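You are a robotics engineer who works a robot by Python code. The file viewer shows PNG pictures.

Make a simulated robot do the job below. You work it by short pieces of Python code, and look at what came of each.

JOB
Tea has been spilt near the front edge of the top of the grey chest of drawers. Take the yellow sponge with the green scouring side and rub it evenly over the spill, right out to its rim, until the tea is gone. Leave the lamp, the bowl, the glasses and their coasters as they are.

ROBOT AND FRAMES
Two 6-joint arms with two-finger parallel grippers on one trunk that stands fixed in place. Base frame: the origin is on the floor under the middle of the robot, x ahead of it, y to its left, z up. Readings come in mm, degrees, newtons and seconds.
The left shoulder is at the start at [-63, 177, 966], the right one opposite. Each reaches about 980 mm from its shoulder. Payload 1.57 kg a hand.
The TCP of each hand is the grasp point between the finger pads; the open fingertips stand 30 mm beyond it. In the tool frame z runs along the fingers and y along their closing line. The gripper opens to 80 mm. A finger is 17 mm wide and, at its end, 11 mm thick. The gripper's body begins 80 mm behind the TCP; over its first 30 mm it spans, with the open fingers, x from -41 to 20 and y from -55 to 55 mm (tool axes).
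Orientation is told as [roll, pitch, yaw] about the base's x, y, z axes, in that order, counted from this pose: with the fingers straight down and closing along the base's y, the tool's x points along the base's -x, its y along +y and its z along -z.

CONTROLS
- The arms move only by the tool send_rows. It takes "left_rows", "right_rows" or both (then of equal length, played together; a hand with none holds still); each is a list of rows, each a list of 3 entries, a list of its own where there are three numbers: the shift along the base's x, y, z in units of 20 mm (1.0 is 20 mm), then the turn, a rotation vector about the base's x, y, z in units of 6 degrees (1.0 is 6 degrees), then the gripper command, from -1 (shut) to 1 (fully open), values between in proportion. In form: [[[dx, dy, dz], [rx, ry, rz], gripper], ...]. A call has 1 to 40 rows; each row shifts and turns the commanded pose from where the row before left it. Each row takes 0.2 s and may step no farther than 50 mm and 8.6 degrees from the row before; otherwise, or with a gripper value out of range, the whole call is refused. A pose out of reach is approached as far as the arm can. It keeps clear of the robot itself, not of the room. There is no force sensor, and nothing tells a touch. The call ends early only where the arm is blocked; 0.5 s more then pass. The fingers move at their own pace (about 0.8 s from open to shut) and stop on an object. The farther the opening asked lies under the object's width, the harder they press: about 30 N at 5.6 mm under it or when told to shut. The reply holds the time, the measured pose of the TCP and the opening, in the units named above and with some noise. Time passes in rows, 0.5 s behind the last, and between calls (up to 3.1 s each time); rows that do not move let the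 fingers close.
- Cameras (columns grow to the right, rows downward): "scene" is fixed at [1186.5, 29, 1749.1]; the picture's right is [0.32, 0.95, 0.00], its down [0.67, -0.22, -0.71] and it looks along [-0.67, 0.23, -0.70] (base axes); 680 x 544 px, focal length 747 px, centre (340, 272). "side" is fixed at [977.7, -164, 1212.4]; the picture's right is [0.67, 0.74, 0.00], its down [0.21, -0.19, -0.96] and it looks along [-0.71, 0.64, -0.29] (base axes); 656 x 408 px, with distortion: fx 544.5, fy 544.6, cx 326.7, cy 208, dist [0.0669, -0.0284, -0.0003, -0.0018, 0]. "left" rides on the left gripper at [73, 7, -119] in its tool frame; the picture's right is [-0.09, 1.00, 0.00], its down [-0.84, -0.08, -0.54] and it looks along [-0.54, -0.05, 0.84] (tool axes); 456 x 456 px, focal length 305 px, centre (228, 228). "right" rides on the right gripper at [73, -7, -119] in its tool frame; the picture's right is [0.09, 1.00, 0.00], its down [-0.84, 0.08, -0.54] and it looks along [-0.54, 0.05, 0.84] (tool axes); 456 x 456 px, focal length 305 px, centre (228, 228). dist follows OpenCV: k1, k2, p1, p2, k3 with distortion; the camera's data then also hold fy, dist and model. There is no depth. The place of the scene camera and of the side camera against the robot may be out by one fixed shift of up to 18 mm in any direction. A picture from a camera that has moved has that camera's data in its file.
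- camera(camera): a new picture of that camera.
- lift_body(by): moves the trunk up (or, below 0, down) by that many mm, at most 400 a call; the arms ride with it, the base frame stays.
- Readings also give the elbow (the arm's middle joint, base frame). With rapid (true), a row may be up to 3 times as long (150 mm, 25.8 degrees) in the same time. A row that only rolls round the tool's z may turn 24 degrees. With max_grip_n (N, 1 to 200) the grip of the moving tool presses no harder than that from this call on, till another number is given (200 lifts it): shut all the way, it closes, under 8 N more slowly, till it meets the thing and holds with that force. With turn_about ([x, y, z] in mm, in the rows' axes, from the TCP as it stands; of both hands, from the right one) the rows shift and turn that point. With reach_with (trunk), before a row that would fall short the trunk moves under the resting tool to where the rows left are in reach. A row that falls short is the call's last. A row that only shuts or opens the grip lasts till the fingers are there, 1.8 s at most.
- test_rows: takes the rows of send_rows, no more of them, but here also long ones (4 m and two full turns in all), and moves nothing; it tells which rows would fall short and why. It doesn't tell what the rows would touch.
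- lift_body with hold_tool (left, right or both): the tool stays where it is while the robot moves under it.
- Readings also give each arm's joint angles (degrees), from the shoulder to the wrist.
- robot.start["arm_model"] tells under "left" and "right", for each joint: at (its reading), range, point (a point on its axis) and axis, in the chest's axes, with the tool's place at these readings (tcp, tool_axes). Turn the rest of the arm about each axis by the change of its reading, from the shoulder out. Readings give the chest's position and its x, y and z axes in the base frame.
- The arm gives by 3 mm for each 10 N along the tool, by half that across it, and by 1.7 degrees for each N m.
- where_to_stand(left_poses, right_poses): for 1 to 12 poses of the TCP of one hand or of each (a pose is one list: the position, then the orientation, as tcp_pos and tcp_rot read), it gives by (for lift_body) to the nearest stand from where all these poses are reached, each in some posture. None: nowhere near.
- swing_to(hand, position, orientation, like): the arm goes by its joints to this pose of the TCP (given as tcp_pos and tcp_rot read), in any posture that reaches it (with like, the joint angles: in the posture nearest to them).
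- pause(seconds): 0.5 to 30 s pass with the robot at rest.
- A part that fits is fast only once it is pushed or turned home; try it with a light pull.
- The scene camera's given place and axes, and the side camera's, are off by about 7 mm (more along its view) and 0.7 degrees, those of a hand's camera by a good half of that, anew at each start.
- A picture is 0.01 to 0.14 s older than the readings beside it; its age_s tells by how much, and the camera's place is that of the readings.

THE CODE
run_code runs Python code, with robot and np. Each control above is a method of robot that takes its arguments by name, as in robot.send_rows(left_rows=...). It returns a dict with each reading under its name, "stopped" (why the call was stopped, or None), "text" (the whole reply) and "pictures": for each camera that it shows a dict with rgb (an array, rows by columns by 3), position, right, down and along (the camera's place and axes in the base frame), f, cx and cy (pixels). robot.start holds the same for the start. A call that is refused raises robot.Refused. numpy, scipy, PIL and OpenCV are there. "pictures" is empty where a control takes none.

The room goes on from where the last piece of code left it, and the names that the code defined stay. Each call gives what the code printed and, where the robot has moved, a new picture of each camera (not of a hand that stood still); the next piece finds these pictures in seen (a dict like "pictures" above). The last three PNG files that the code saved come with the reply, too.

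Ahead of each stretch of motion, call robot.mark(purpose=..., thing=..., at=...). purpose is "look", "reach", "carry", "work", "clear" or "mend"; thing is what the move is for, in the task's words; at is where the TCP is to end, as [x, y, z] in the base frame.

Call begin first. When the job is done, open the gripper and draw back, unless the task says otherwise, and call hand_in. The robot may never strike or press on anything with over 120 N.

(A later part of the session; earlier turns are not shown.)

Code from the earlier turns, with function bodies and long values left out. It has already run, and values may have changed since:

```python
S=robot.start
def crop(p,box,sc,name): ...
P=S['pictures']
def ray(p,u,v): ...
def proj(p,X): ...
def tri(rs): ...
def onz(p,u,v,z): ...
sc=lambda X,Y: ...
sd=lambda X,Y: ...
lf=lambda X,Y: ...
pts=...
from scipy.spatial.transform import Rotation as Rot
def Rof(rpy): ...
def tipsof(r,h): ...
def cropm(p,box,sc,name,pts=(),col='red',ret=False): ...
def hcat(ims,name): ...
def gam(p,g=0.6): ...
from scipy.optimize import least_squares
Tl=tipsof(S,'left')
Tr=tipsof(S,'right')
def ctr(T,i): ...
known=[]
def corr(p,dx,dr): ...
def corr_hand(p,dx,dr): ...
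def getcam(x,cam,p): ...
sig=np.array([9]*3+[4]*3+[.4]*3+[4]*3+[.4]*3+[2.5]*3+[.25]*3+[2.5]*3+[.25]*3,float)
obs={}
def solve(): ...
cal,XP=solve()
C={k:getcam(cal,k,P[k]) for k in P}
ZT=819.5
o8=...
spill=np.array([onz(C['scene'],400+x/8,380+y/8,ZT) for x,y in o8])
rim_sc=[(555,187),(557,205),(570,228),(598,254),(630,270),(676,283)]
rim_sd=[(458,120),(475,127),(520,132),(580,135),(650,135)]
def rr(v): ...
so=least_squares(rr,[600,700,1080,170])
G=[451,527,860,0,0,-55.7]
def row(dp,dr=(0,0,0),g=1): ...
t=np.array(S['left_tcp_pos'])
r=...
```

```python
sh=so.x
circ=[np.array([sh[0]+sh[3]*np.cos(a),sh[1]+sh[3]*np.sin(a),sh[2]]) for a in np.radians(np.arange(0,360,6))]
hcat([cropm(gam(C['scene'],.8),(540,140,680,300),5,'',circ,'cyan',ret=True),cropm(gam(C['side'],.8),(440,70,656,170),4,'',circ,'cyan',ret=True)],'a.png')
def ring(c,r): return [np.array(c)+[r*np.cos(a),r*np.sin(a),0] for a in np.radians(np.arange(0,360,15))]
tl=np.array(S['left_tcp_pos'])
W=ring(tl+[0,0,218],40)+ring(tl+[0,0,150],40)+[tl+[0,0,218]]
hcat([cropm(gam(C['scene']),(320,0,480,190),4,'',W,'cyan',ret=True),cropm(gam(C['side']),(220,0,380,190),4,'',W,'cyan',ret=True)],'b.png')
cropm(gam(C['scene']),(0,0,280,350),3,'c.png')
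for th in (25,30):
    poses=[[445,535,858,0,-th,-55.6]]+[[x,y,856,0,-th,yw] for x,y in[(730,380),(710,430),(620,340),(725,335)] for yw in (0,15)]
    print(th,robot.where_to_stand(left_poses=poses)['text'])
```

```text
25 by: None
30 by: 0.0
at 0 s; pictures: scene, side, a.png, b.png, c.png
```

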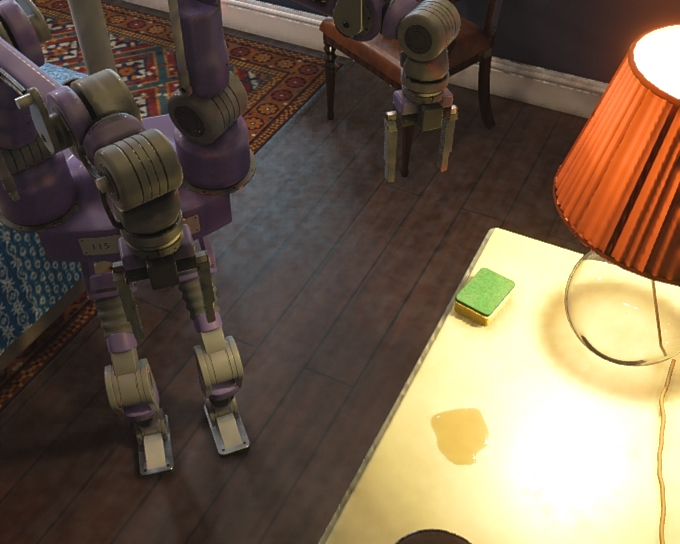

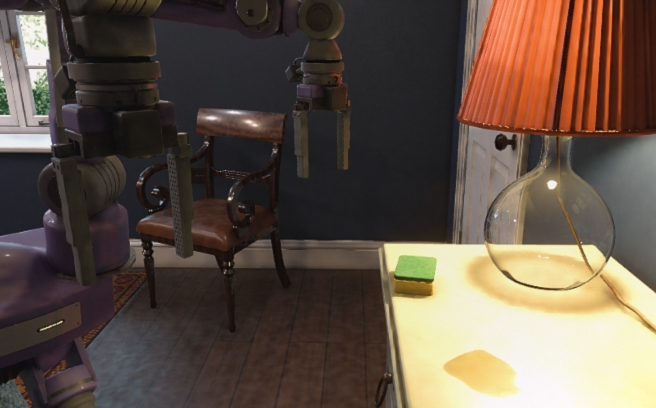

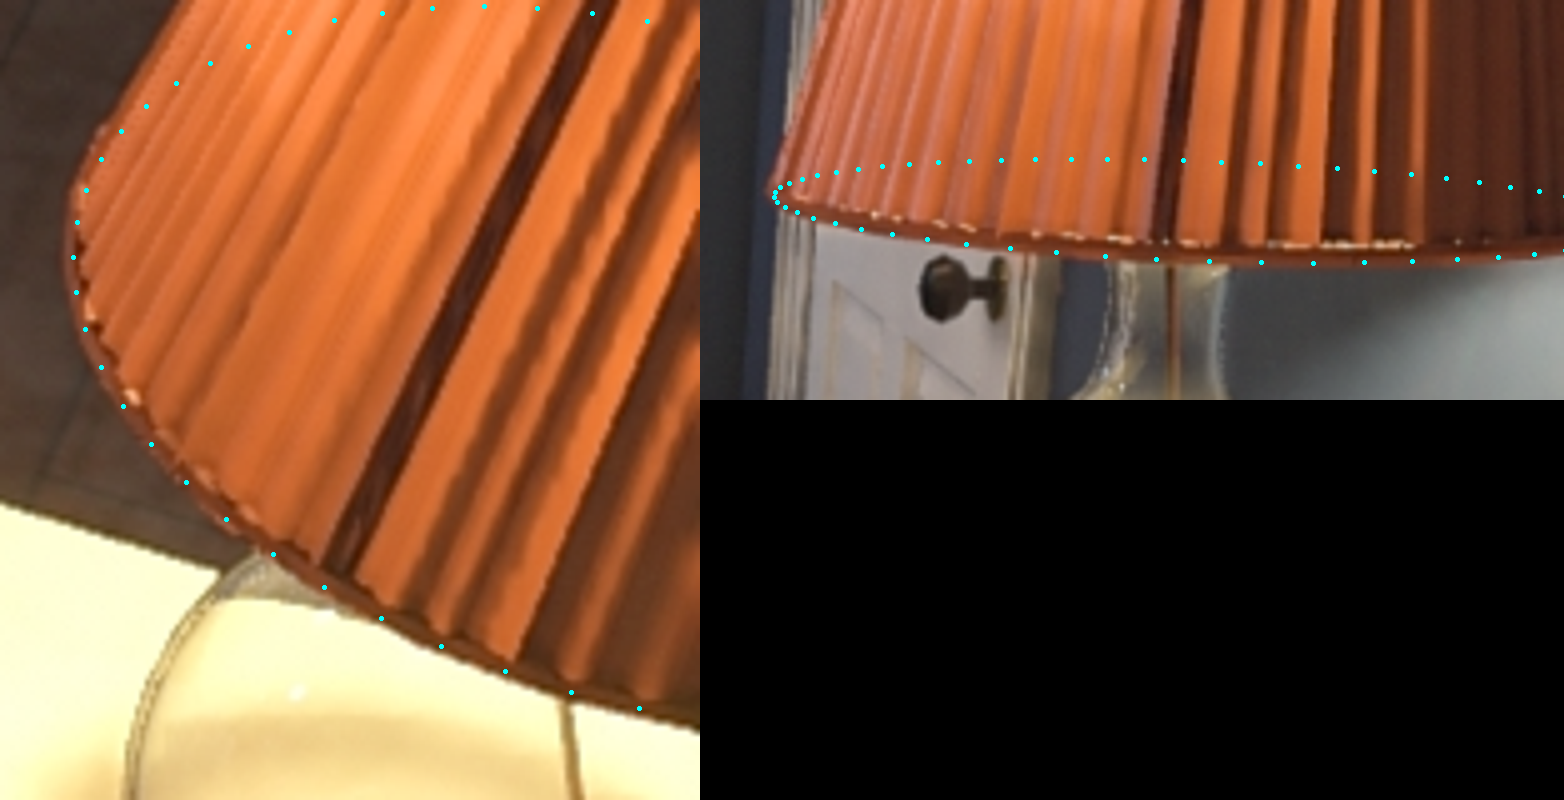

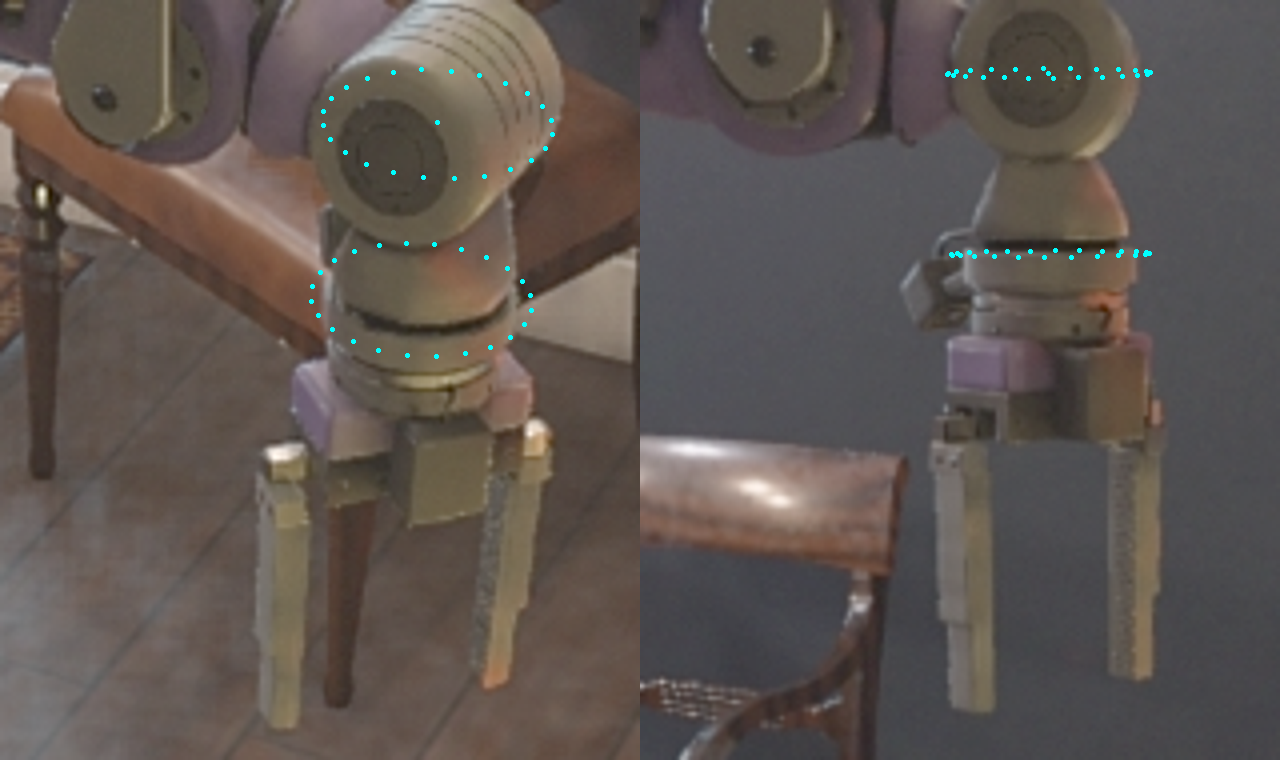

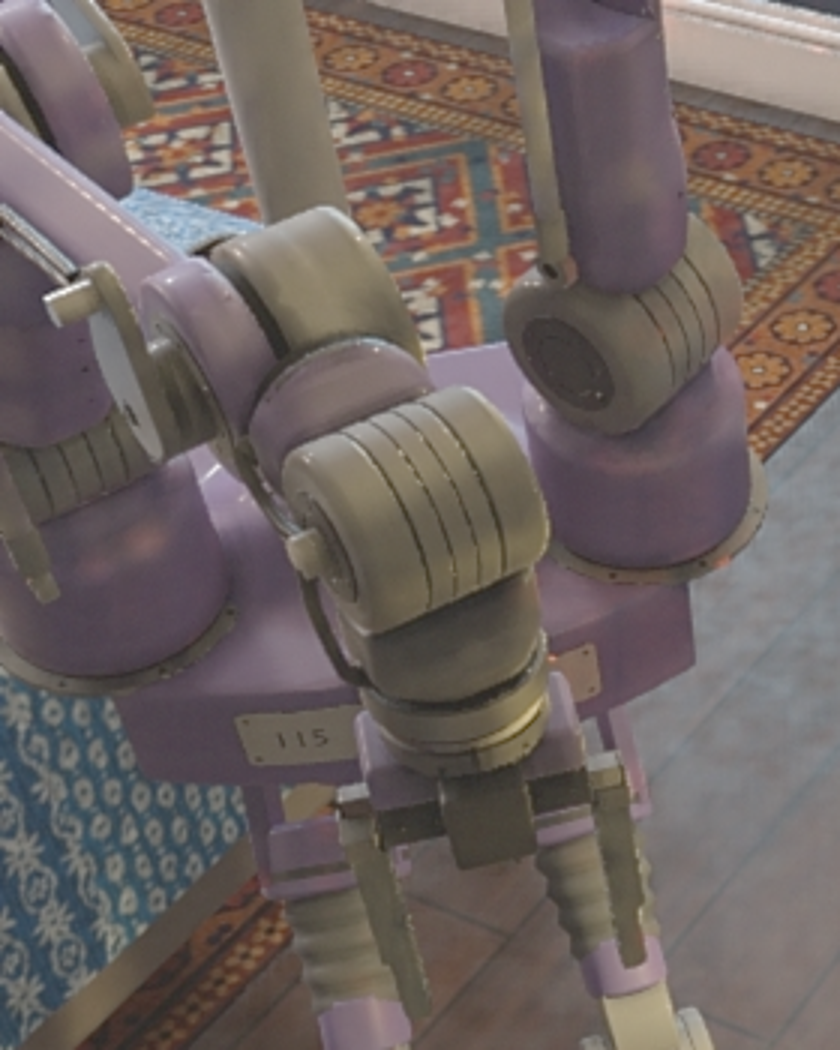

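```python
from scipy.spatial.transform import Slerp
def ease(n):
    s=np.linspace(0,1,n+1)[1:]; return 0.5-0.5*np.cos(np.pi*s)
def bez(Ps,s):
    Ps=[np.array(p,float) for p in Ps]
    while len(Ps)>1: Ps=[(1-s)*a+s*b for a,b in zip(Ps[:-1],Ps[1:])]
    return Ps[0]
def path(Ps,Ra,Rb,n,rs=None):
    sl=Slerp([0,1],Rot.from_matrix([Ra,Rb]))
    return [(bez(Ps,s),sl(min(1,max(0,s if rs is None else rs(s)))).as_matrix()) for s in ease(n)]
def torows(cur,poses,g):
    rows=[];p,R=cur
    for i,(q,Q) in enumerate(poses):
        rv=np.degrees(Rot.from_matrix(Q@R.T).as_rotvec())
        rows.append(row(q-p,rv,g[i] if np.ndim(g) else g));p,R=q,Q
    return rows
def shade_d(X):
    r=np.hypot(X[0]-583,X[1]-699); z=X[2]
    a=np.array([156,1089.]);b=np.array([85,1380.]);q=np.array([r,z])
    t=np.clip((q-a)@(b-a)/((b-a)@(b-a)),0,1); d=np.linalg.norm(q-a-t*(b-a))
    if z<1089 and r<156: d=1089-z
    return d
def clear(p,R):
    sp=[((0,0,-218),49),((0,0,-180),36),((0,0,-145),36),((0,45,-100),25),((0,-45,-100),25),((-30,0,-95),25),((73,7,-119),28)]
    return min(shade_d(p+R@np.array(c,float))-r for c,r in sp)
cur=(np.array(S['left_tcp_pos']),Rof(S['left_tcp_rot']))
YAW=-55.5;TH=30
RG=Rof([0,-TH,YAW]); u=np.array([np.cos(np.radians(YAW)),np.sin(np.radians(YAW)),0]); v=RG[:,1]
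SC=np.mean([XP[k] for k in('NL','NR','FR','FL')],0); print(SC)
Gp=np.array([SC[0],SC[1],858.])-10*u
P1=Gp-55*RG[:,2]-10*v
pa=path([cur[0],P1+[-45,-25,40],P1],cur[1],RG,13)
for p,R in pa+[(Gp-28*RG[:,2],RG),(Gp,RG)]: print(p,round(clear(p,R)))
rows=torows(cur,pa,1)
print(robot.test_rows(left_rows=rows+[row(Gp-P1)])['text'])
```

```text
[450.8 526.7 850.8]
[ 304.9  452.8 1028.8] 166
[ 311.1  459.2 1021.6] 155
[ 320.8  469.  1010.5] 139
[333.2 481.2 996.4] 120
[347.3 494.5 980.8] 100
[361.9 507.8 964.8] 82
[376.2 520.  949.6] 69
[389.3 530.5 936.2] 63
[400.5 538.8 925. ] 58
[409.5 544.9 916.4] 44
[416.  548.9 910.4] 34
[420.  551.2 906.8] 28
[421.3 552.  905.6] 26
[437.2 546.5 882.2] 14
[445.1 535.  858. ] 22
every row is in reach
at 0 s; pictures: scene, side
```

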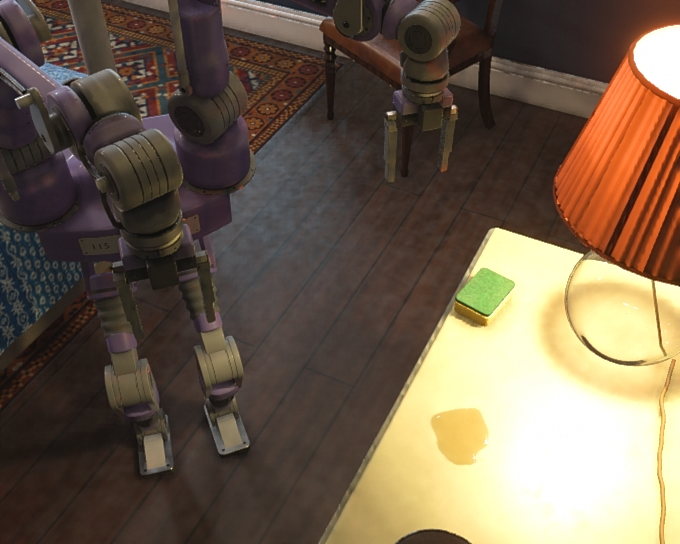

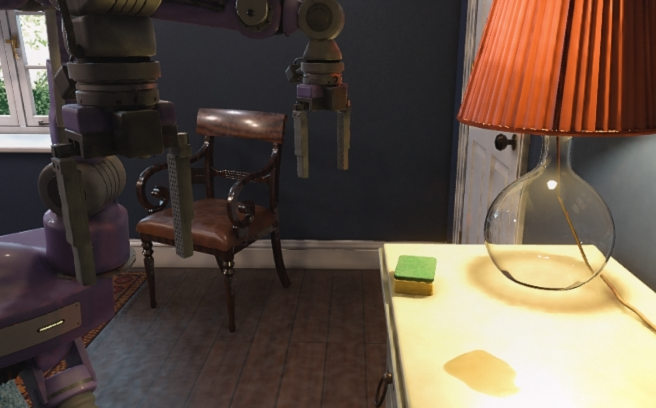

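```python
TH=32
RG=Rof([0,-TH,YAW]); v=RG[:,1]
Gp=np.array([SC[0],SC[1],858.])-10*u
P1=Gp-55*u+[0,0,42]-5*v
pa=path([cur[0],P1+[-50,-25,45],P1],cur[1],RG,13)
print([round(clear(p,R)) for p,R in pa+[(P1+(Gp-P1)*s,RG) for s in(.25,.5,.75,1)]],P1)
rows=torows(cur,pa,1)
t=robot.test_rows(left_rows=rows+[row(Gp-P1)])['text'];print(t)
if 'every row' in t:
    robot.mark(purpose='reach',thing='sponge',at=[float(x) for x in Gp])
    r=robot.send_rows(left_rows=rows);cur=pa[-1];print(r['text'])
```

```text
[166, 155, 139, 120, 100, 84, 72, 67, 63, 50, 42, 37, 35, 29, 25, 24, 26] [409.8 577.5 900. ]
every row is in reach
time: 3.0
left_tcp_pos: [410.0, 577.4, 898.8]
left_tcp_rot: [0.3, -32.4, -55.6]
left_gripper_width: 80.3
left_joint angles: [52.5, 39.8, 0.0, 104.7, 37.9, 94.6, -108.7]
left_elbow: [111.6, 350.5, 1204.7]
right_tcp_pos: [521.7, 25.7, 1045.8]
right_tcp_rot: [0.0, 0.0, 0.0]
right_gripper_width: 79.8
right_joint angles: [-20.9, 28.2, 0.0, 74.0, -3.3, 81.4, 21.1]
right_elbow: [135.2, -120.1, 1240.9]
left joints allow a turn about the tool's z of: [60.0, -280.0]
trunk travel left (down, up): [-250.0, 78.0]
chest position: [-92.0, 0.6, 970.7]
chest axes: [[0.9871, 0.0, -0.1601], [0.0, 1.0, 0.0], [0.1601, 0.0, 0.9871]]
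at 3 s; pictures: scene, left, side
```

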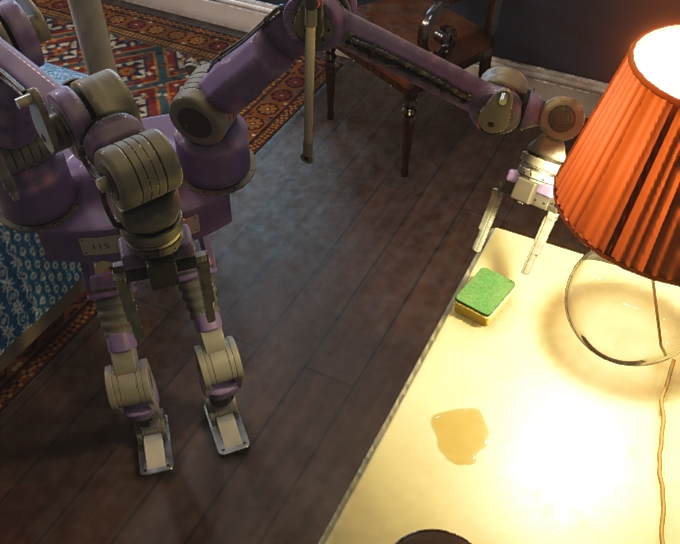

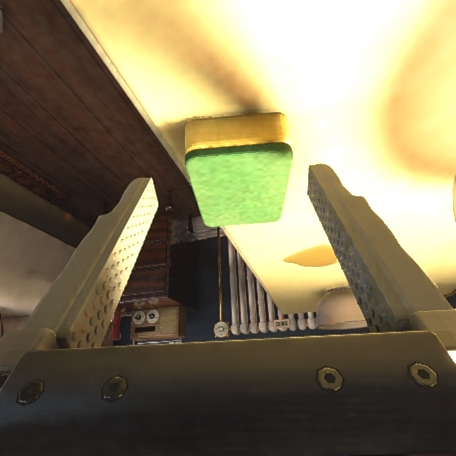

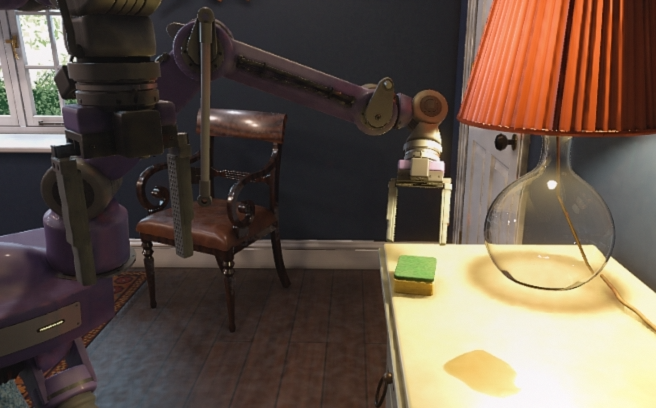

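```python
A=dict(seen); rA=r
CA={k:getcam(cal,k,A[k]) for k in A}
M=[XP[k] for k in('NL','NR','FR','FL')]; M+= [m-[0,0,31] for m in M]
T=tipsof(r,'left')
cropm(CA['left'],(130,90,350,250),6,'a.png',M+T)
hcat([cropm(CA['scene'],(450,200,560,335),6,'',M+T,ret=True),cropm(CA['side'],(375,190,465,305),7,'',M+T,ret=True)],'b.png')
```

```text
at 3 s; pictures: a.png, b.png
```

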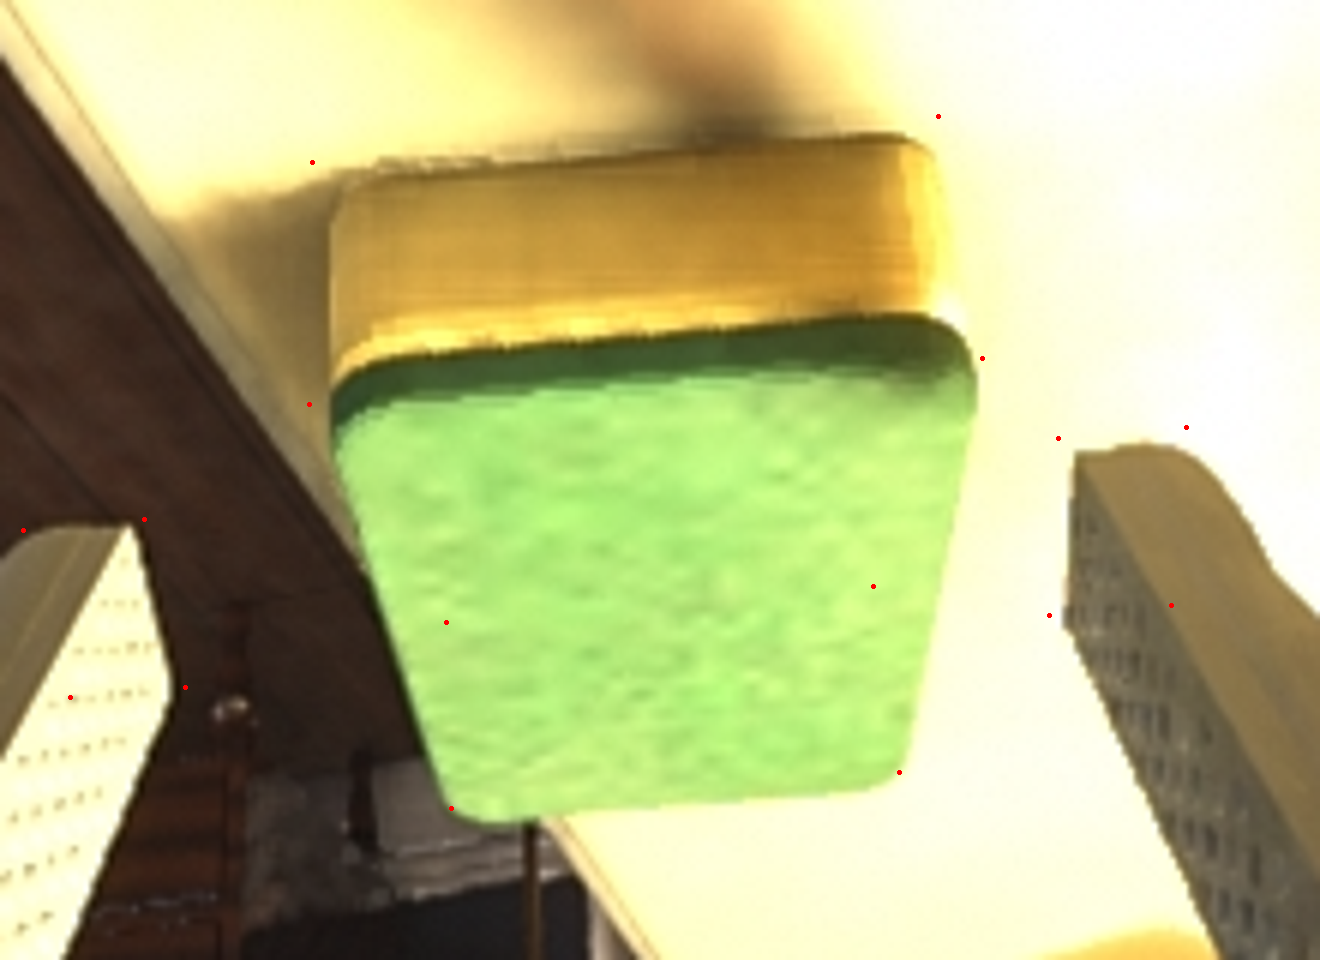

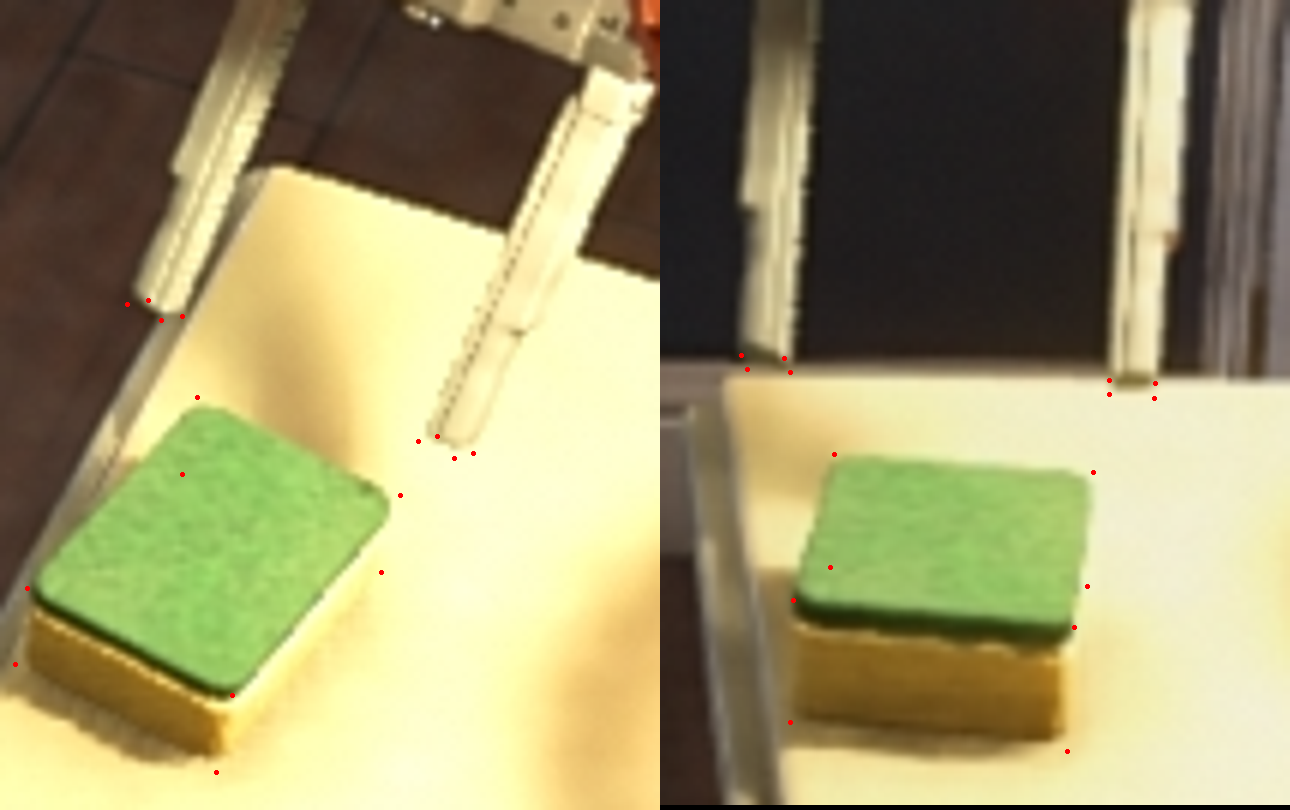

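```python
Gp=np.array([SC[0],SC[1],859.])-10*u+0.5*v
pa=path([cur[0],Gp-22*u+[0,0,26],Gp],RG,RG,6)
print([round(clear(p,R)) for p,R in pa])
rows=torows(cur,pa,1)+[row([0,0,0],g=1),row([0,0,0],g=-1)]
robot.mark(purpose='reach',thing='sponge',at=[float(x) for x in Gp])
r=robot.send_rows(left_rows=rows);cur=pa[-1];print(Gp);print(r['text'])
```

```text
[33, 27, 22, 21, 23, 25]
[445.5 535.2 859. ]
time: 7.2
left_tcp_pos: [445.3, 535.4, 860.1]
left_tcp_rot: [0.2, -32.4, -55.5]
left_gripper_width: 19.5
left_joint angles: [47.1, 40.8, 0.0, 110.4, 38.3, 91.4, -104.2]
left_elbow: [130.2, 341.3, 1197.3]
right_tcp_pos: [521.4, 25.4, 1046.0]
right_tcp_rot: [0.0, 0.0, 0.1]
right_gripper_width: 79.8
right_joint angles: [-20.9, 28.2, 0.0, 74.0, -3.3, 81.4, 21.1]
right_elbow: [135.2, -120.1, 1240.9]
left joints allow a turn about the tool's z of: [60.0, -270.0]
trunk travel left (down, up): [-250.0, 78.0]
chest position: [-92.2, 0.3, 970.7]
chest axes: [[0.9872, 0.0, -0.1598], [0.0, 1.0, 0.0003], [0.1598, -0.0003, 0.9872]]
at 7 s; pictures: scene, left, side
```

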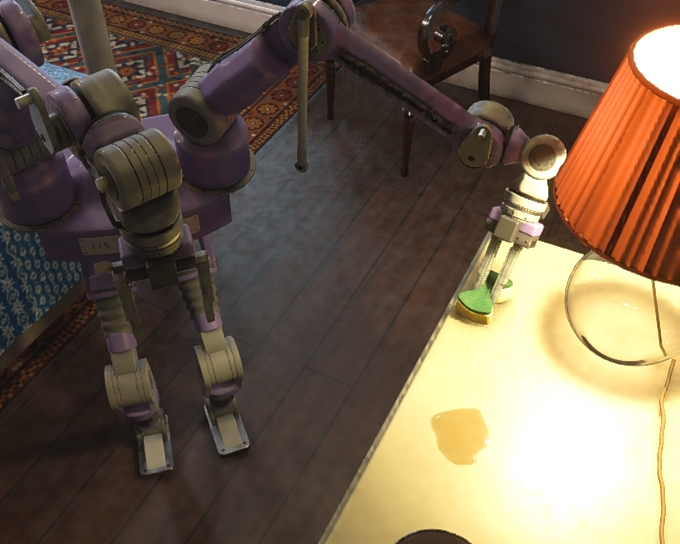

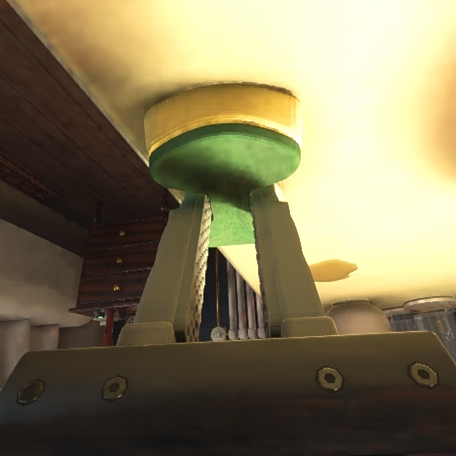

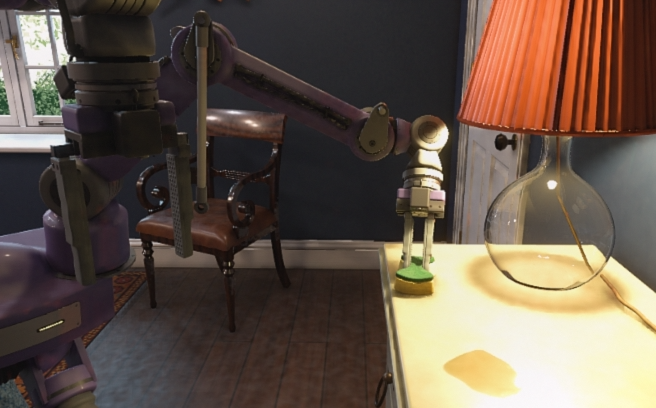

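```python
B=dict(seen); rB=r
CB={k:getcam(cal,k,B[k]) for k in B}
T=tipsof(r,'left')
cropm(CB['left'],(120,60,340,280),5,'a.png',T)
hcat([cropm(CB['scene'],(445,245,535,335),8,'',T,ret=True),cropm(CB['side'],(380,230,455,305),10,'',T,ret=True)],'b.png')
cropm(gam(CB['left'],.8),(280,230,456,350),6,'c.png')
```

```text
at 7 s; pictures: a.png, b.png, c.png
```

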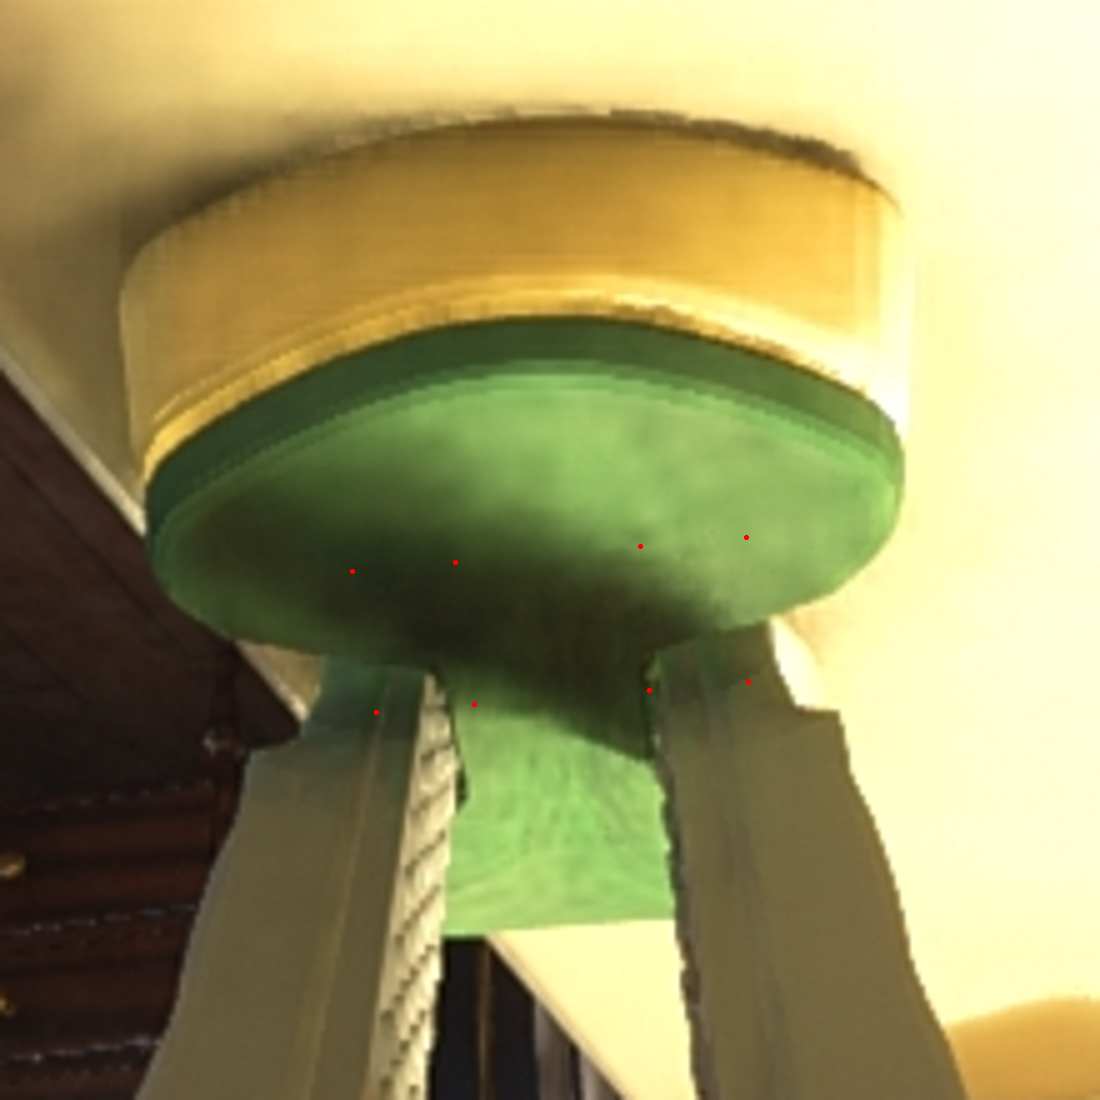

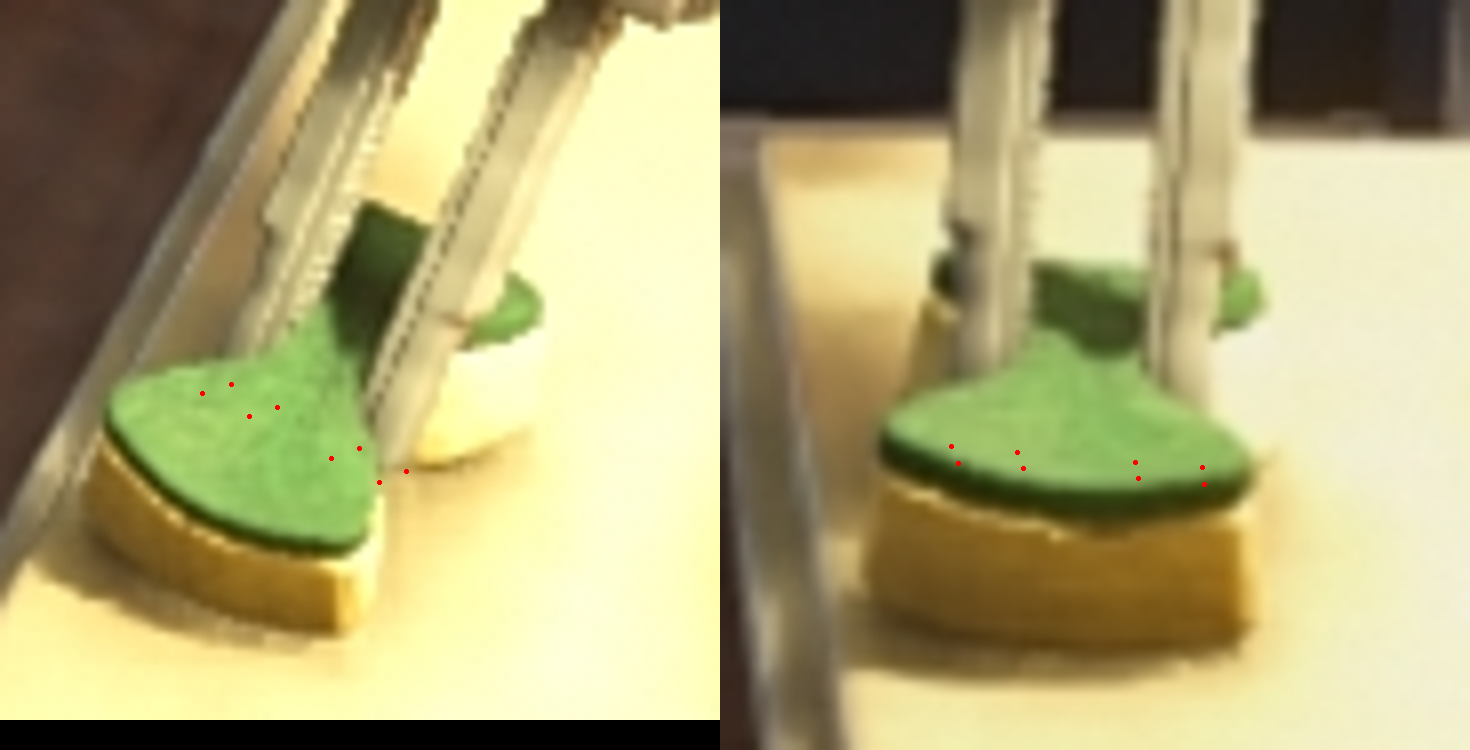

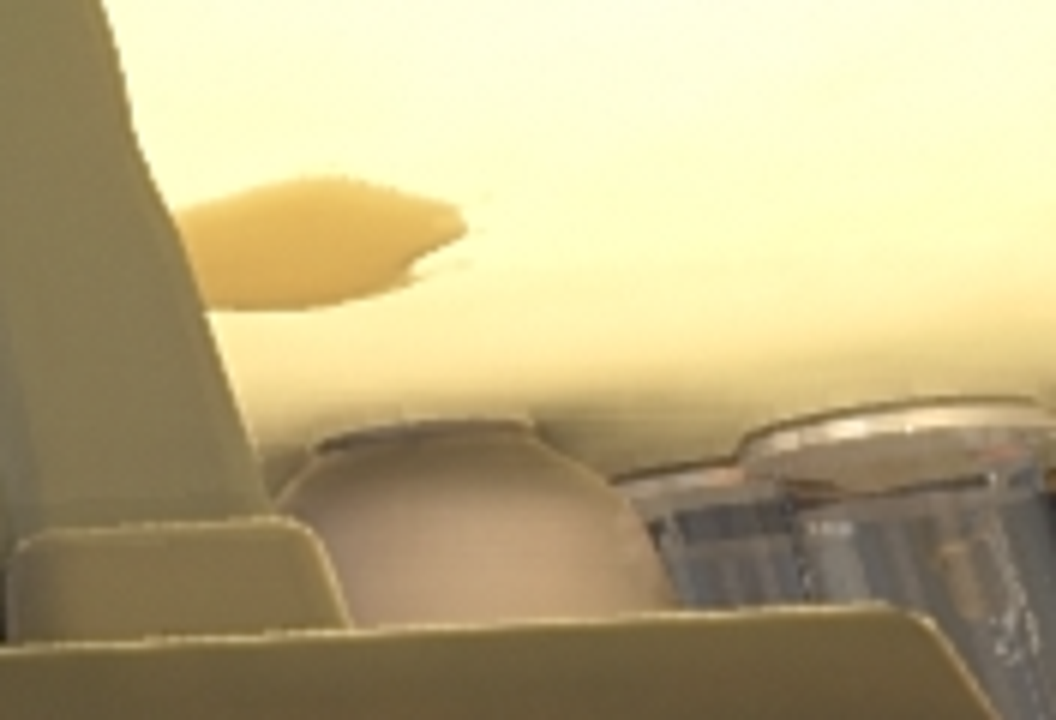

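```python
for n,uv in [('coaster1',(438,297)),('coaster1L',(403,305)),('coaster2',(392,308)),('bowl foot',(352,300))]:
    print(n,onz(CB['left'],*uv,ZT))
PSI=10
RW=Rof([0,-TH,PSI]); a_=np.array([np.cos(np.radians(PSI)),np.sin(np.radians(PSI)),0]); b_=np.array([-a_[1],a_[0],0])
O=np.array([677,383,0.])
print(np.c_[(spill-O)@a_,(spill-O)@b_].T)
def W(a,b,z): return O+(a-10)*a_+b*b_+[0,0,z]   # TCP for sponge centre at (a,b)
ZW=856.
St=W(-42,-30,ZW)
pc=path([cur[0],cur[0]+[0,-25,55],St+[-45,25,70],St+[0,0,35],St],cur[1],RW,18,rs=lambda s:(lambda q:q*q*(3-2*q))(np.clip((s-0.06)/0.82,0,1)))
for p,R in pc: print(p,round(clear(p,R)))
rows=torows(cur,pc,-1)
print(max(np.linalg.norm(x[1])*6 for x in rows))
ex=torows(pc[-1],[(W(55,-30,ZW),RW),(W(55,40,ZW),RW),(W(-50,40,ZW),RW)],-1)
print(robot.test_rows(left_rows=rows+ex)['text'])
```

```text
coaster1 [1043.4  331.4  819.5]
coaster1L [1055.9  251.   819.5]
coaster2 [1067.2  217.3  819.5]
bowl foot [881.7 256.9 819.5]
[[-43.1 -47.8 -46.4 -41.3 -31.  -23.4  -4.8  13.7  29.1  33.3  44.3  44.6
   36.4  25.8  11.7  -1.6 -14.3 -31. ]
 [-24.6 -15.   -0.5  18.3  42.4  47.2  42.7  36.5  23.5   5.3  -8.  -17.8
  -33.1 -38.5 -41.6 -40.6 -33.8 -29.3]]
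[445.6 534.4 860.7] 24
[446.3 531.6 865.4] 21
[449.  525.7 872.6] 17
[455.6 515.5 881.2] 13
[467.3 500.2 890. ] 13
[484.6 480.  897.8] 19
[506.5 456.3 903.5] 33
[531.2 431.2 906.2] 55
[556.2 407.2 905.7] 83
[579.  386.3 902.1] 112
[597.9 369.8 896. ] 138
[612.1 358.2 888.3] 158
[621.5 351.  880. ] 170
[627.  347.  872.1] 176
[629.7 345.2 865.3] 178
[630.7 344.6 860.2] 180
[631.  344.4 857.1] 180
[631.  344.4 856. ] 180
10.352999205170136
every row is in reach
at 7 s; pictures: scene, side
```

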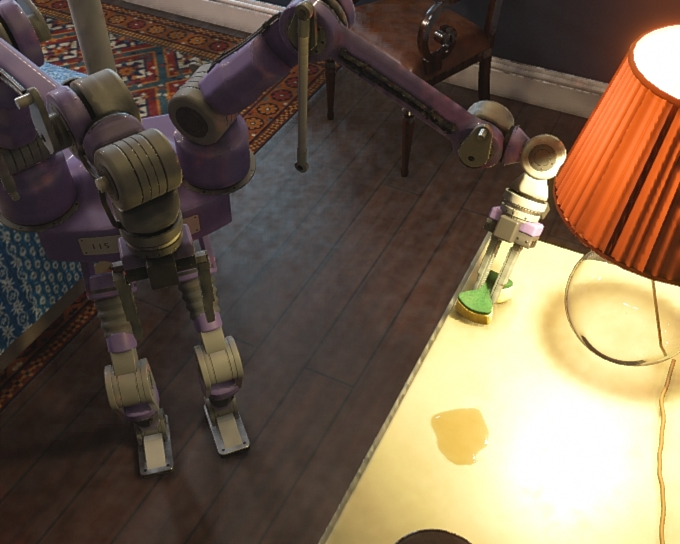

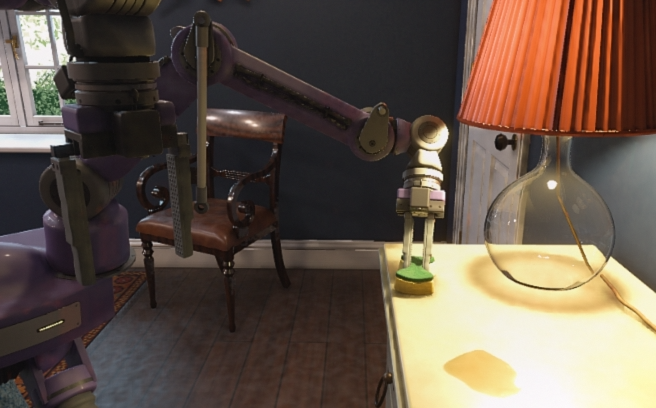

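```python
ZW=857.
St=W(-42,-30,ZW)
pc=path([cur[0],cur[0]+[-14,-22,42],St+[-60,25,60],St+[0,0,35],St],cur[1],RW,17,rs=lambda s:np.sin(np.pi/2*s)*0.5+0.5*s)
print([round(clear(p,R)) for p,R in pc],[round(p[2]) for p,R in pc])
rows=torows(cur,pc,-1)
print(max(np.linalg.norm(x[1])*6 for x in rows))
t=robot.test_rows(left_rows=rows)['text'];print(t)
if 'every row' in t and min(clear(p,R) for p,R in pc)>20:
    robot.mark(purpose='carry',thing='sponge',at=[float(x) for x in St])
    r=robot.send_rows(left_rows=rows);cur=pc[-1];print(St);print(r['text'])
```

```text
[25, 28, 32, 37, 43, 52, 66, 83, 104, 124, 142, 156, 166, 173, 177, 179, 180] [860, 864, 871, 878, 886, 893, 897, 899, 899, 895, 889, 882, 874, 867, 862, 858, 857]
6.704856331454076
every row is in reach
[631.  344.4 857. ]
time: 10.9
left_tcp_pos: [629.8, 344.1, 859.6]
left_tcp_rot: [0.0, -32.4, 10.0]
left_gripper_width: 19.4
left_joint angles: [14.9, 32.3, 0.0, 112.2, 6.0, 49.0, -6.7]
left_elbow: [158.1, 224.0, 1220.9]
right_tcp_pos: [522.5, 24.8, 1046.6]
right_tcp_rot: [0.0, -0.1, 0.1]
right_gripper_width: 79.8
right_joint angles: [-20.9, 28.2, 0.0, 74.0, -3.3, 81.4, 21.1]
right_elbow: [135.2, -120.1, 1240.9]
left joints allow a turn about the tool's z of: [160.0, -180.0]
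trunk travel left (down, up): [-250.0, 78.0]
chest position: [-94.0, 0.9, 970.0]
chest axes: [[0.9872, 0.0, -0.1593], [0.0, 1.0, 0.0003], [0.1593, -0.0003, 0.9872]]
at 11 s; pictures: scene, left, side
```

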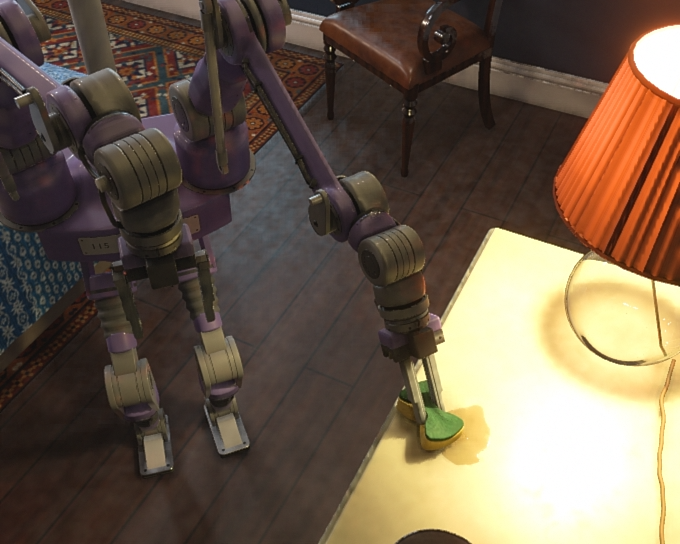

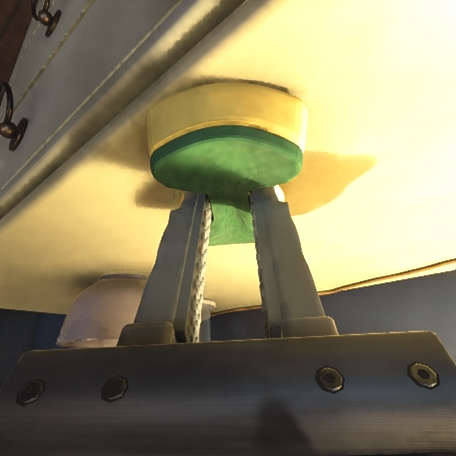

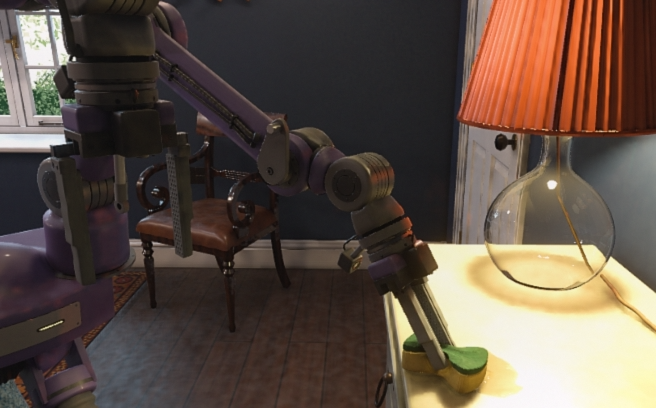

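```python
D=dict(seen); CD={k:getcam(cal,k,D[k]) for k in D}
T=tipsof(r,'left')
hcat([cropm(gam(CD['scene'],.8),(385,370,500,475),7,'',T,ret=True),cropm(gam(CD['side'],.8),(390,310,530,408),6,'',T,ret=True)],'a.png')
cropm(CD['left'],(100,50,400,280),4,'b.png',list(spill))
```

```text
at 11 s; pictures: a.png, b.png
```

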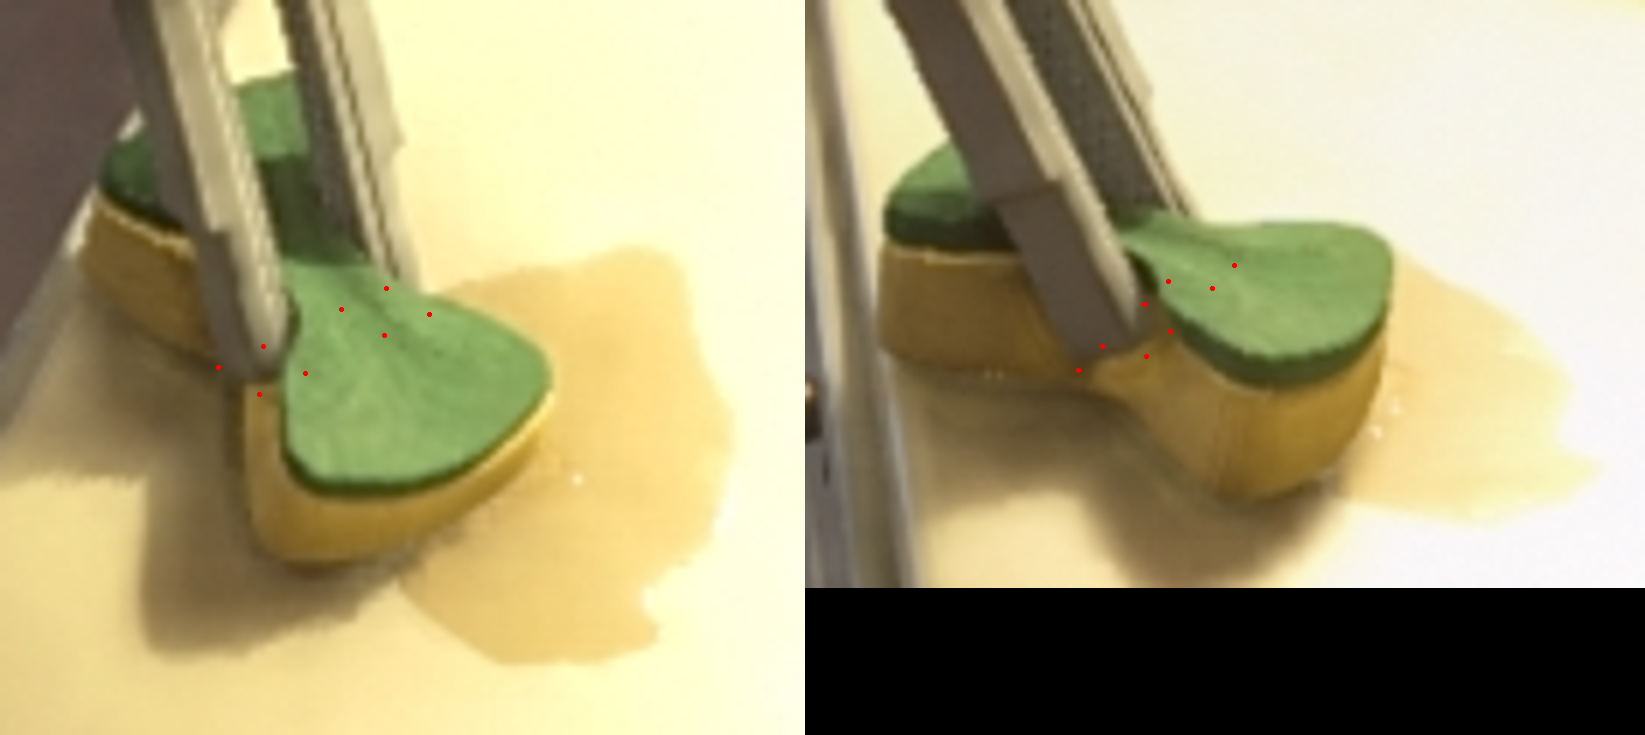

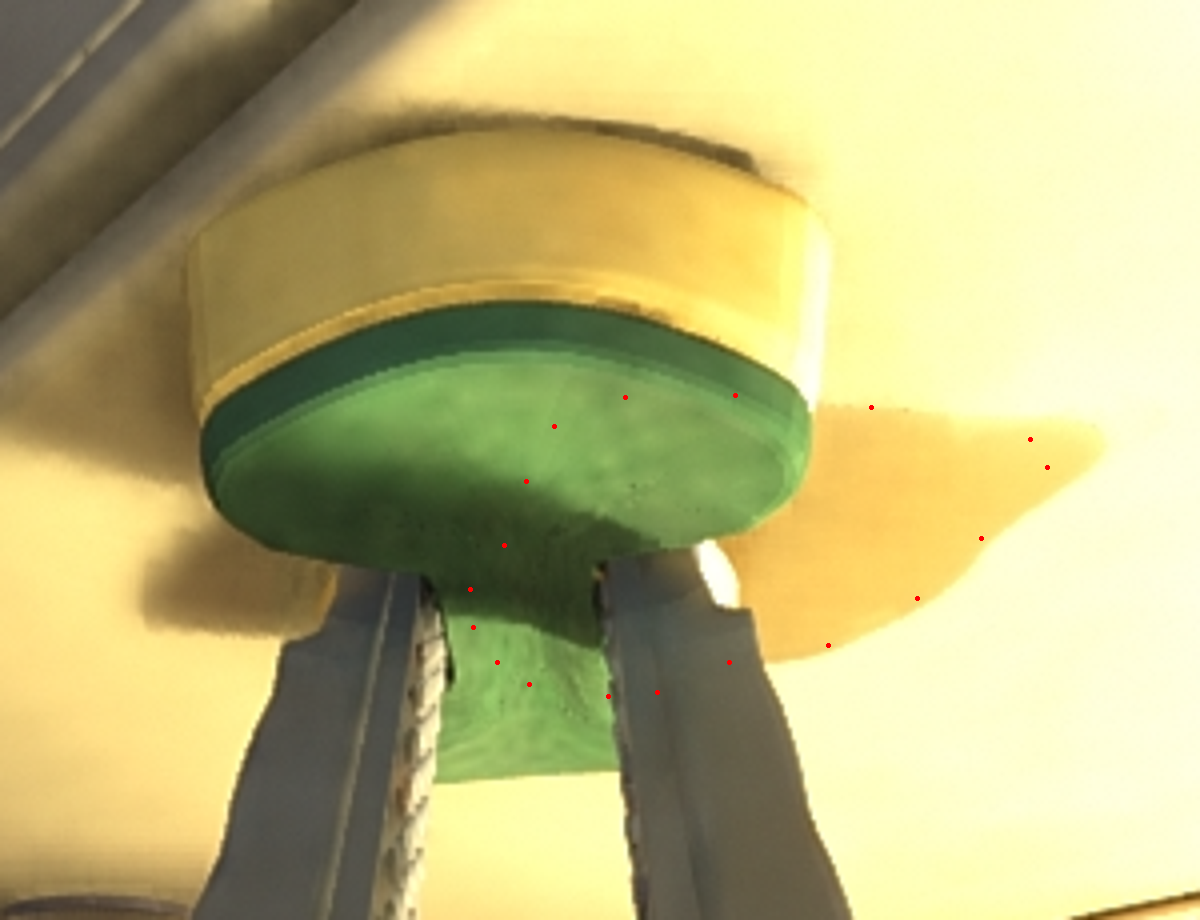

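```python
def strokes(start,lanes,n=5):
    # lanes: list of (a_end, b); b changes at the turn of each stroke
    out=[];a0,b0=start
    for i,(a1,b1) in enumerate(lanes):
        bn=lanes[i+1][1] if i+1<len(lanes) else b1
        for k,s in enumerate(ease(n)):
            b=b1
            if k==0: b=b1+(b0-b1)*0.2
            if k==n-1: b=(b1+bn)/2
            out.append((a0+(a1-a0)*s,b))
        a0,b0=a1,(b1+bn)/2
    return out
ab=strokes((-42,-30),[(50,-36),(-50,-20),(55,-4),(-55,12),(48,28),(-50,46)])
pw=[(W(a,b,ZW),RW) for a,b in ab]
rows=torows(cur,pw,-1)
t=robot.test_rows(left_rows=rows)['text'];print(t)
if 'every row' in t:
    robot.mark(purpose='work',thing='spilt tea',at=[float(x) for x in pw[-1][0]])
    r=robot.send_rows(left_rows=rows);cur=pw[-1];print(cur[0]);print(r['text'])
```

```text
every row is in reach
[609.9 417.9 857. ]
time: 17.2
left_tcp_pos: [610.2, 416.3, 858.6]
left_tcp_rot: [0.1, -32.5, 10.0]
left_gripper_width: 19.5
left_joint angles: [22.2, 33.2, 0.0, 112.4, 12.2, 49.8, -16.2]
left_elbow: [153.3, 244.5, 1220.0]
right_tcp_pos: [522.3, 25.7, 1046.7]
right_tcp_rot: [0.0, 0.0, 0.1]
right_gripper_width: 79.8
right_joint angles: [-20.9, 28.2, 0.0, 74.0, -3.3, 81.4, 21.1]
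right_elbow: [135.2, -120.1, 1240.9]
left joints allow a turn about the tool's z of: [150.0, -180.0]
trunk travel left (down, up): [-250.0, 78.0]
chest position: [-91.5, 0.8, 970.2]
chest axes: [[0.9871, 0.0, -0.16], [0.0, 1.0, 0.0003], [0.16, -0.0003, 0.9871]]
at 17 s; pictures: scene, left, side
```

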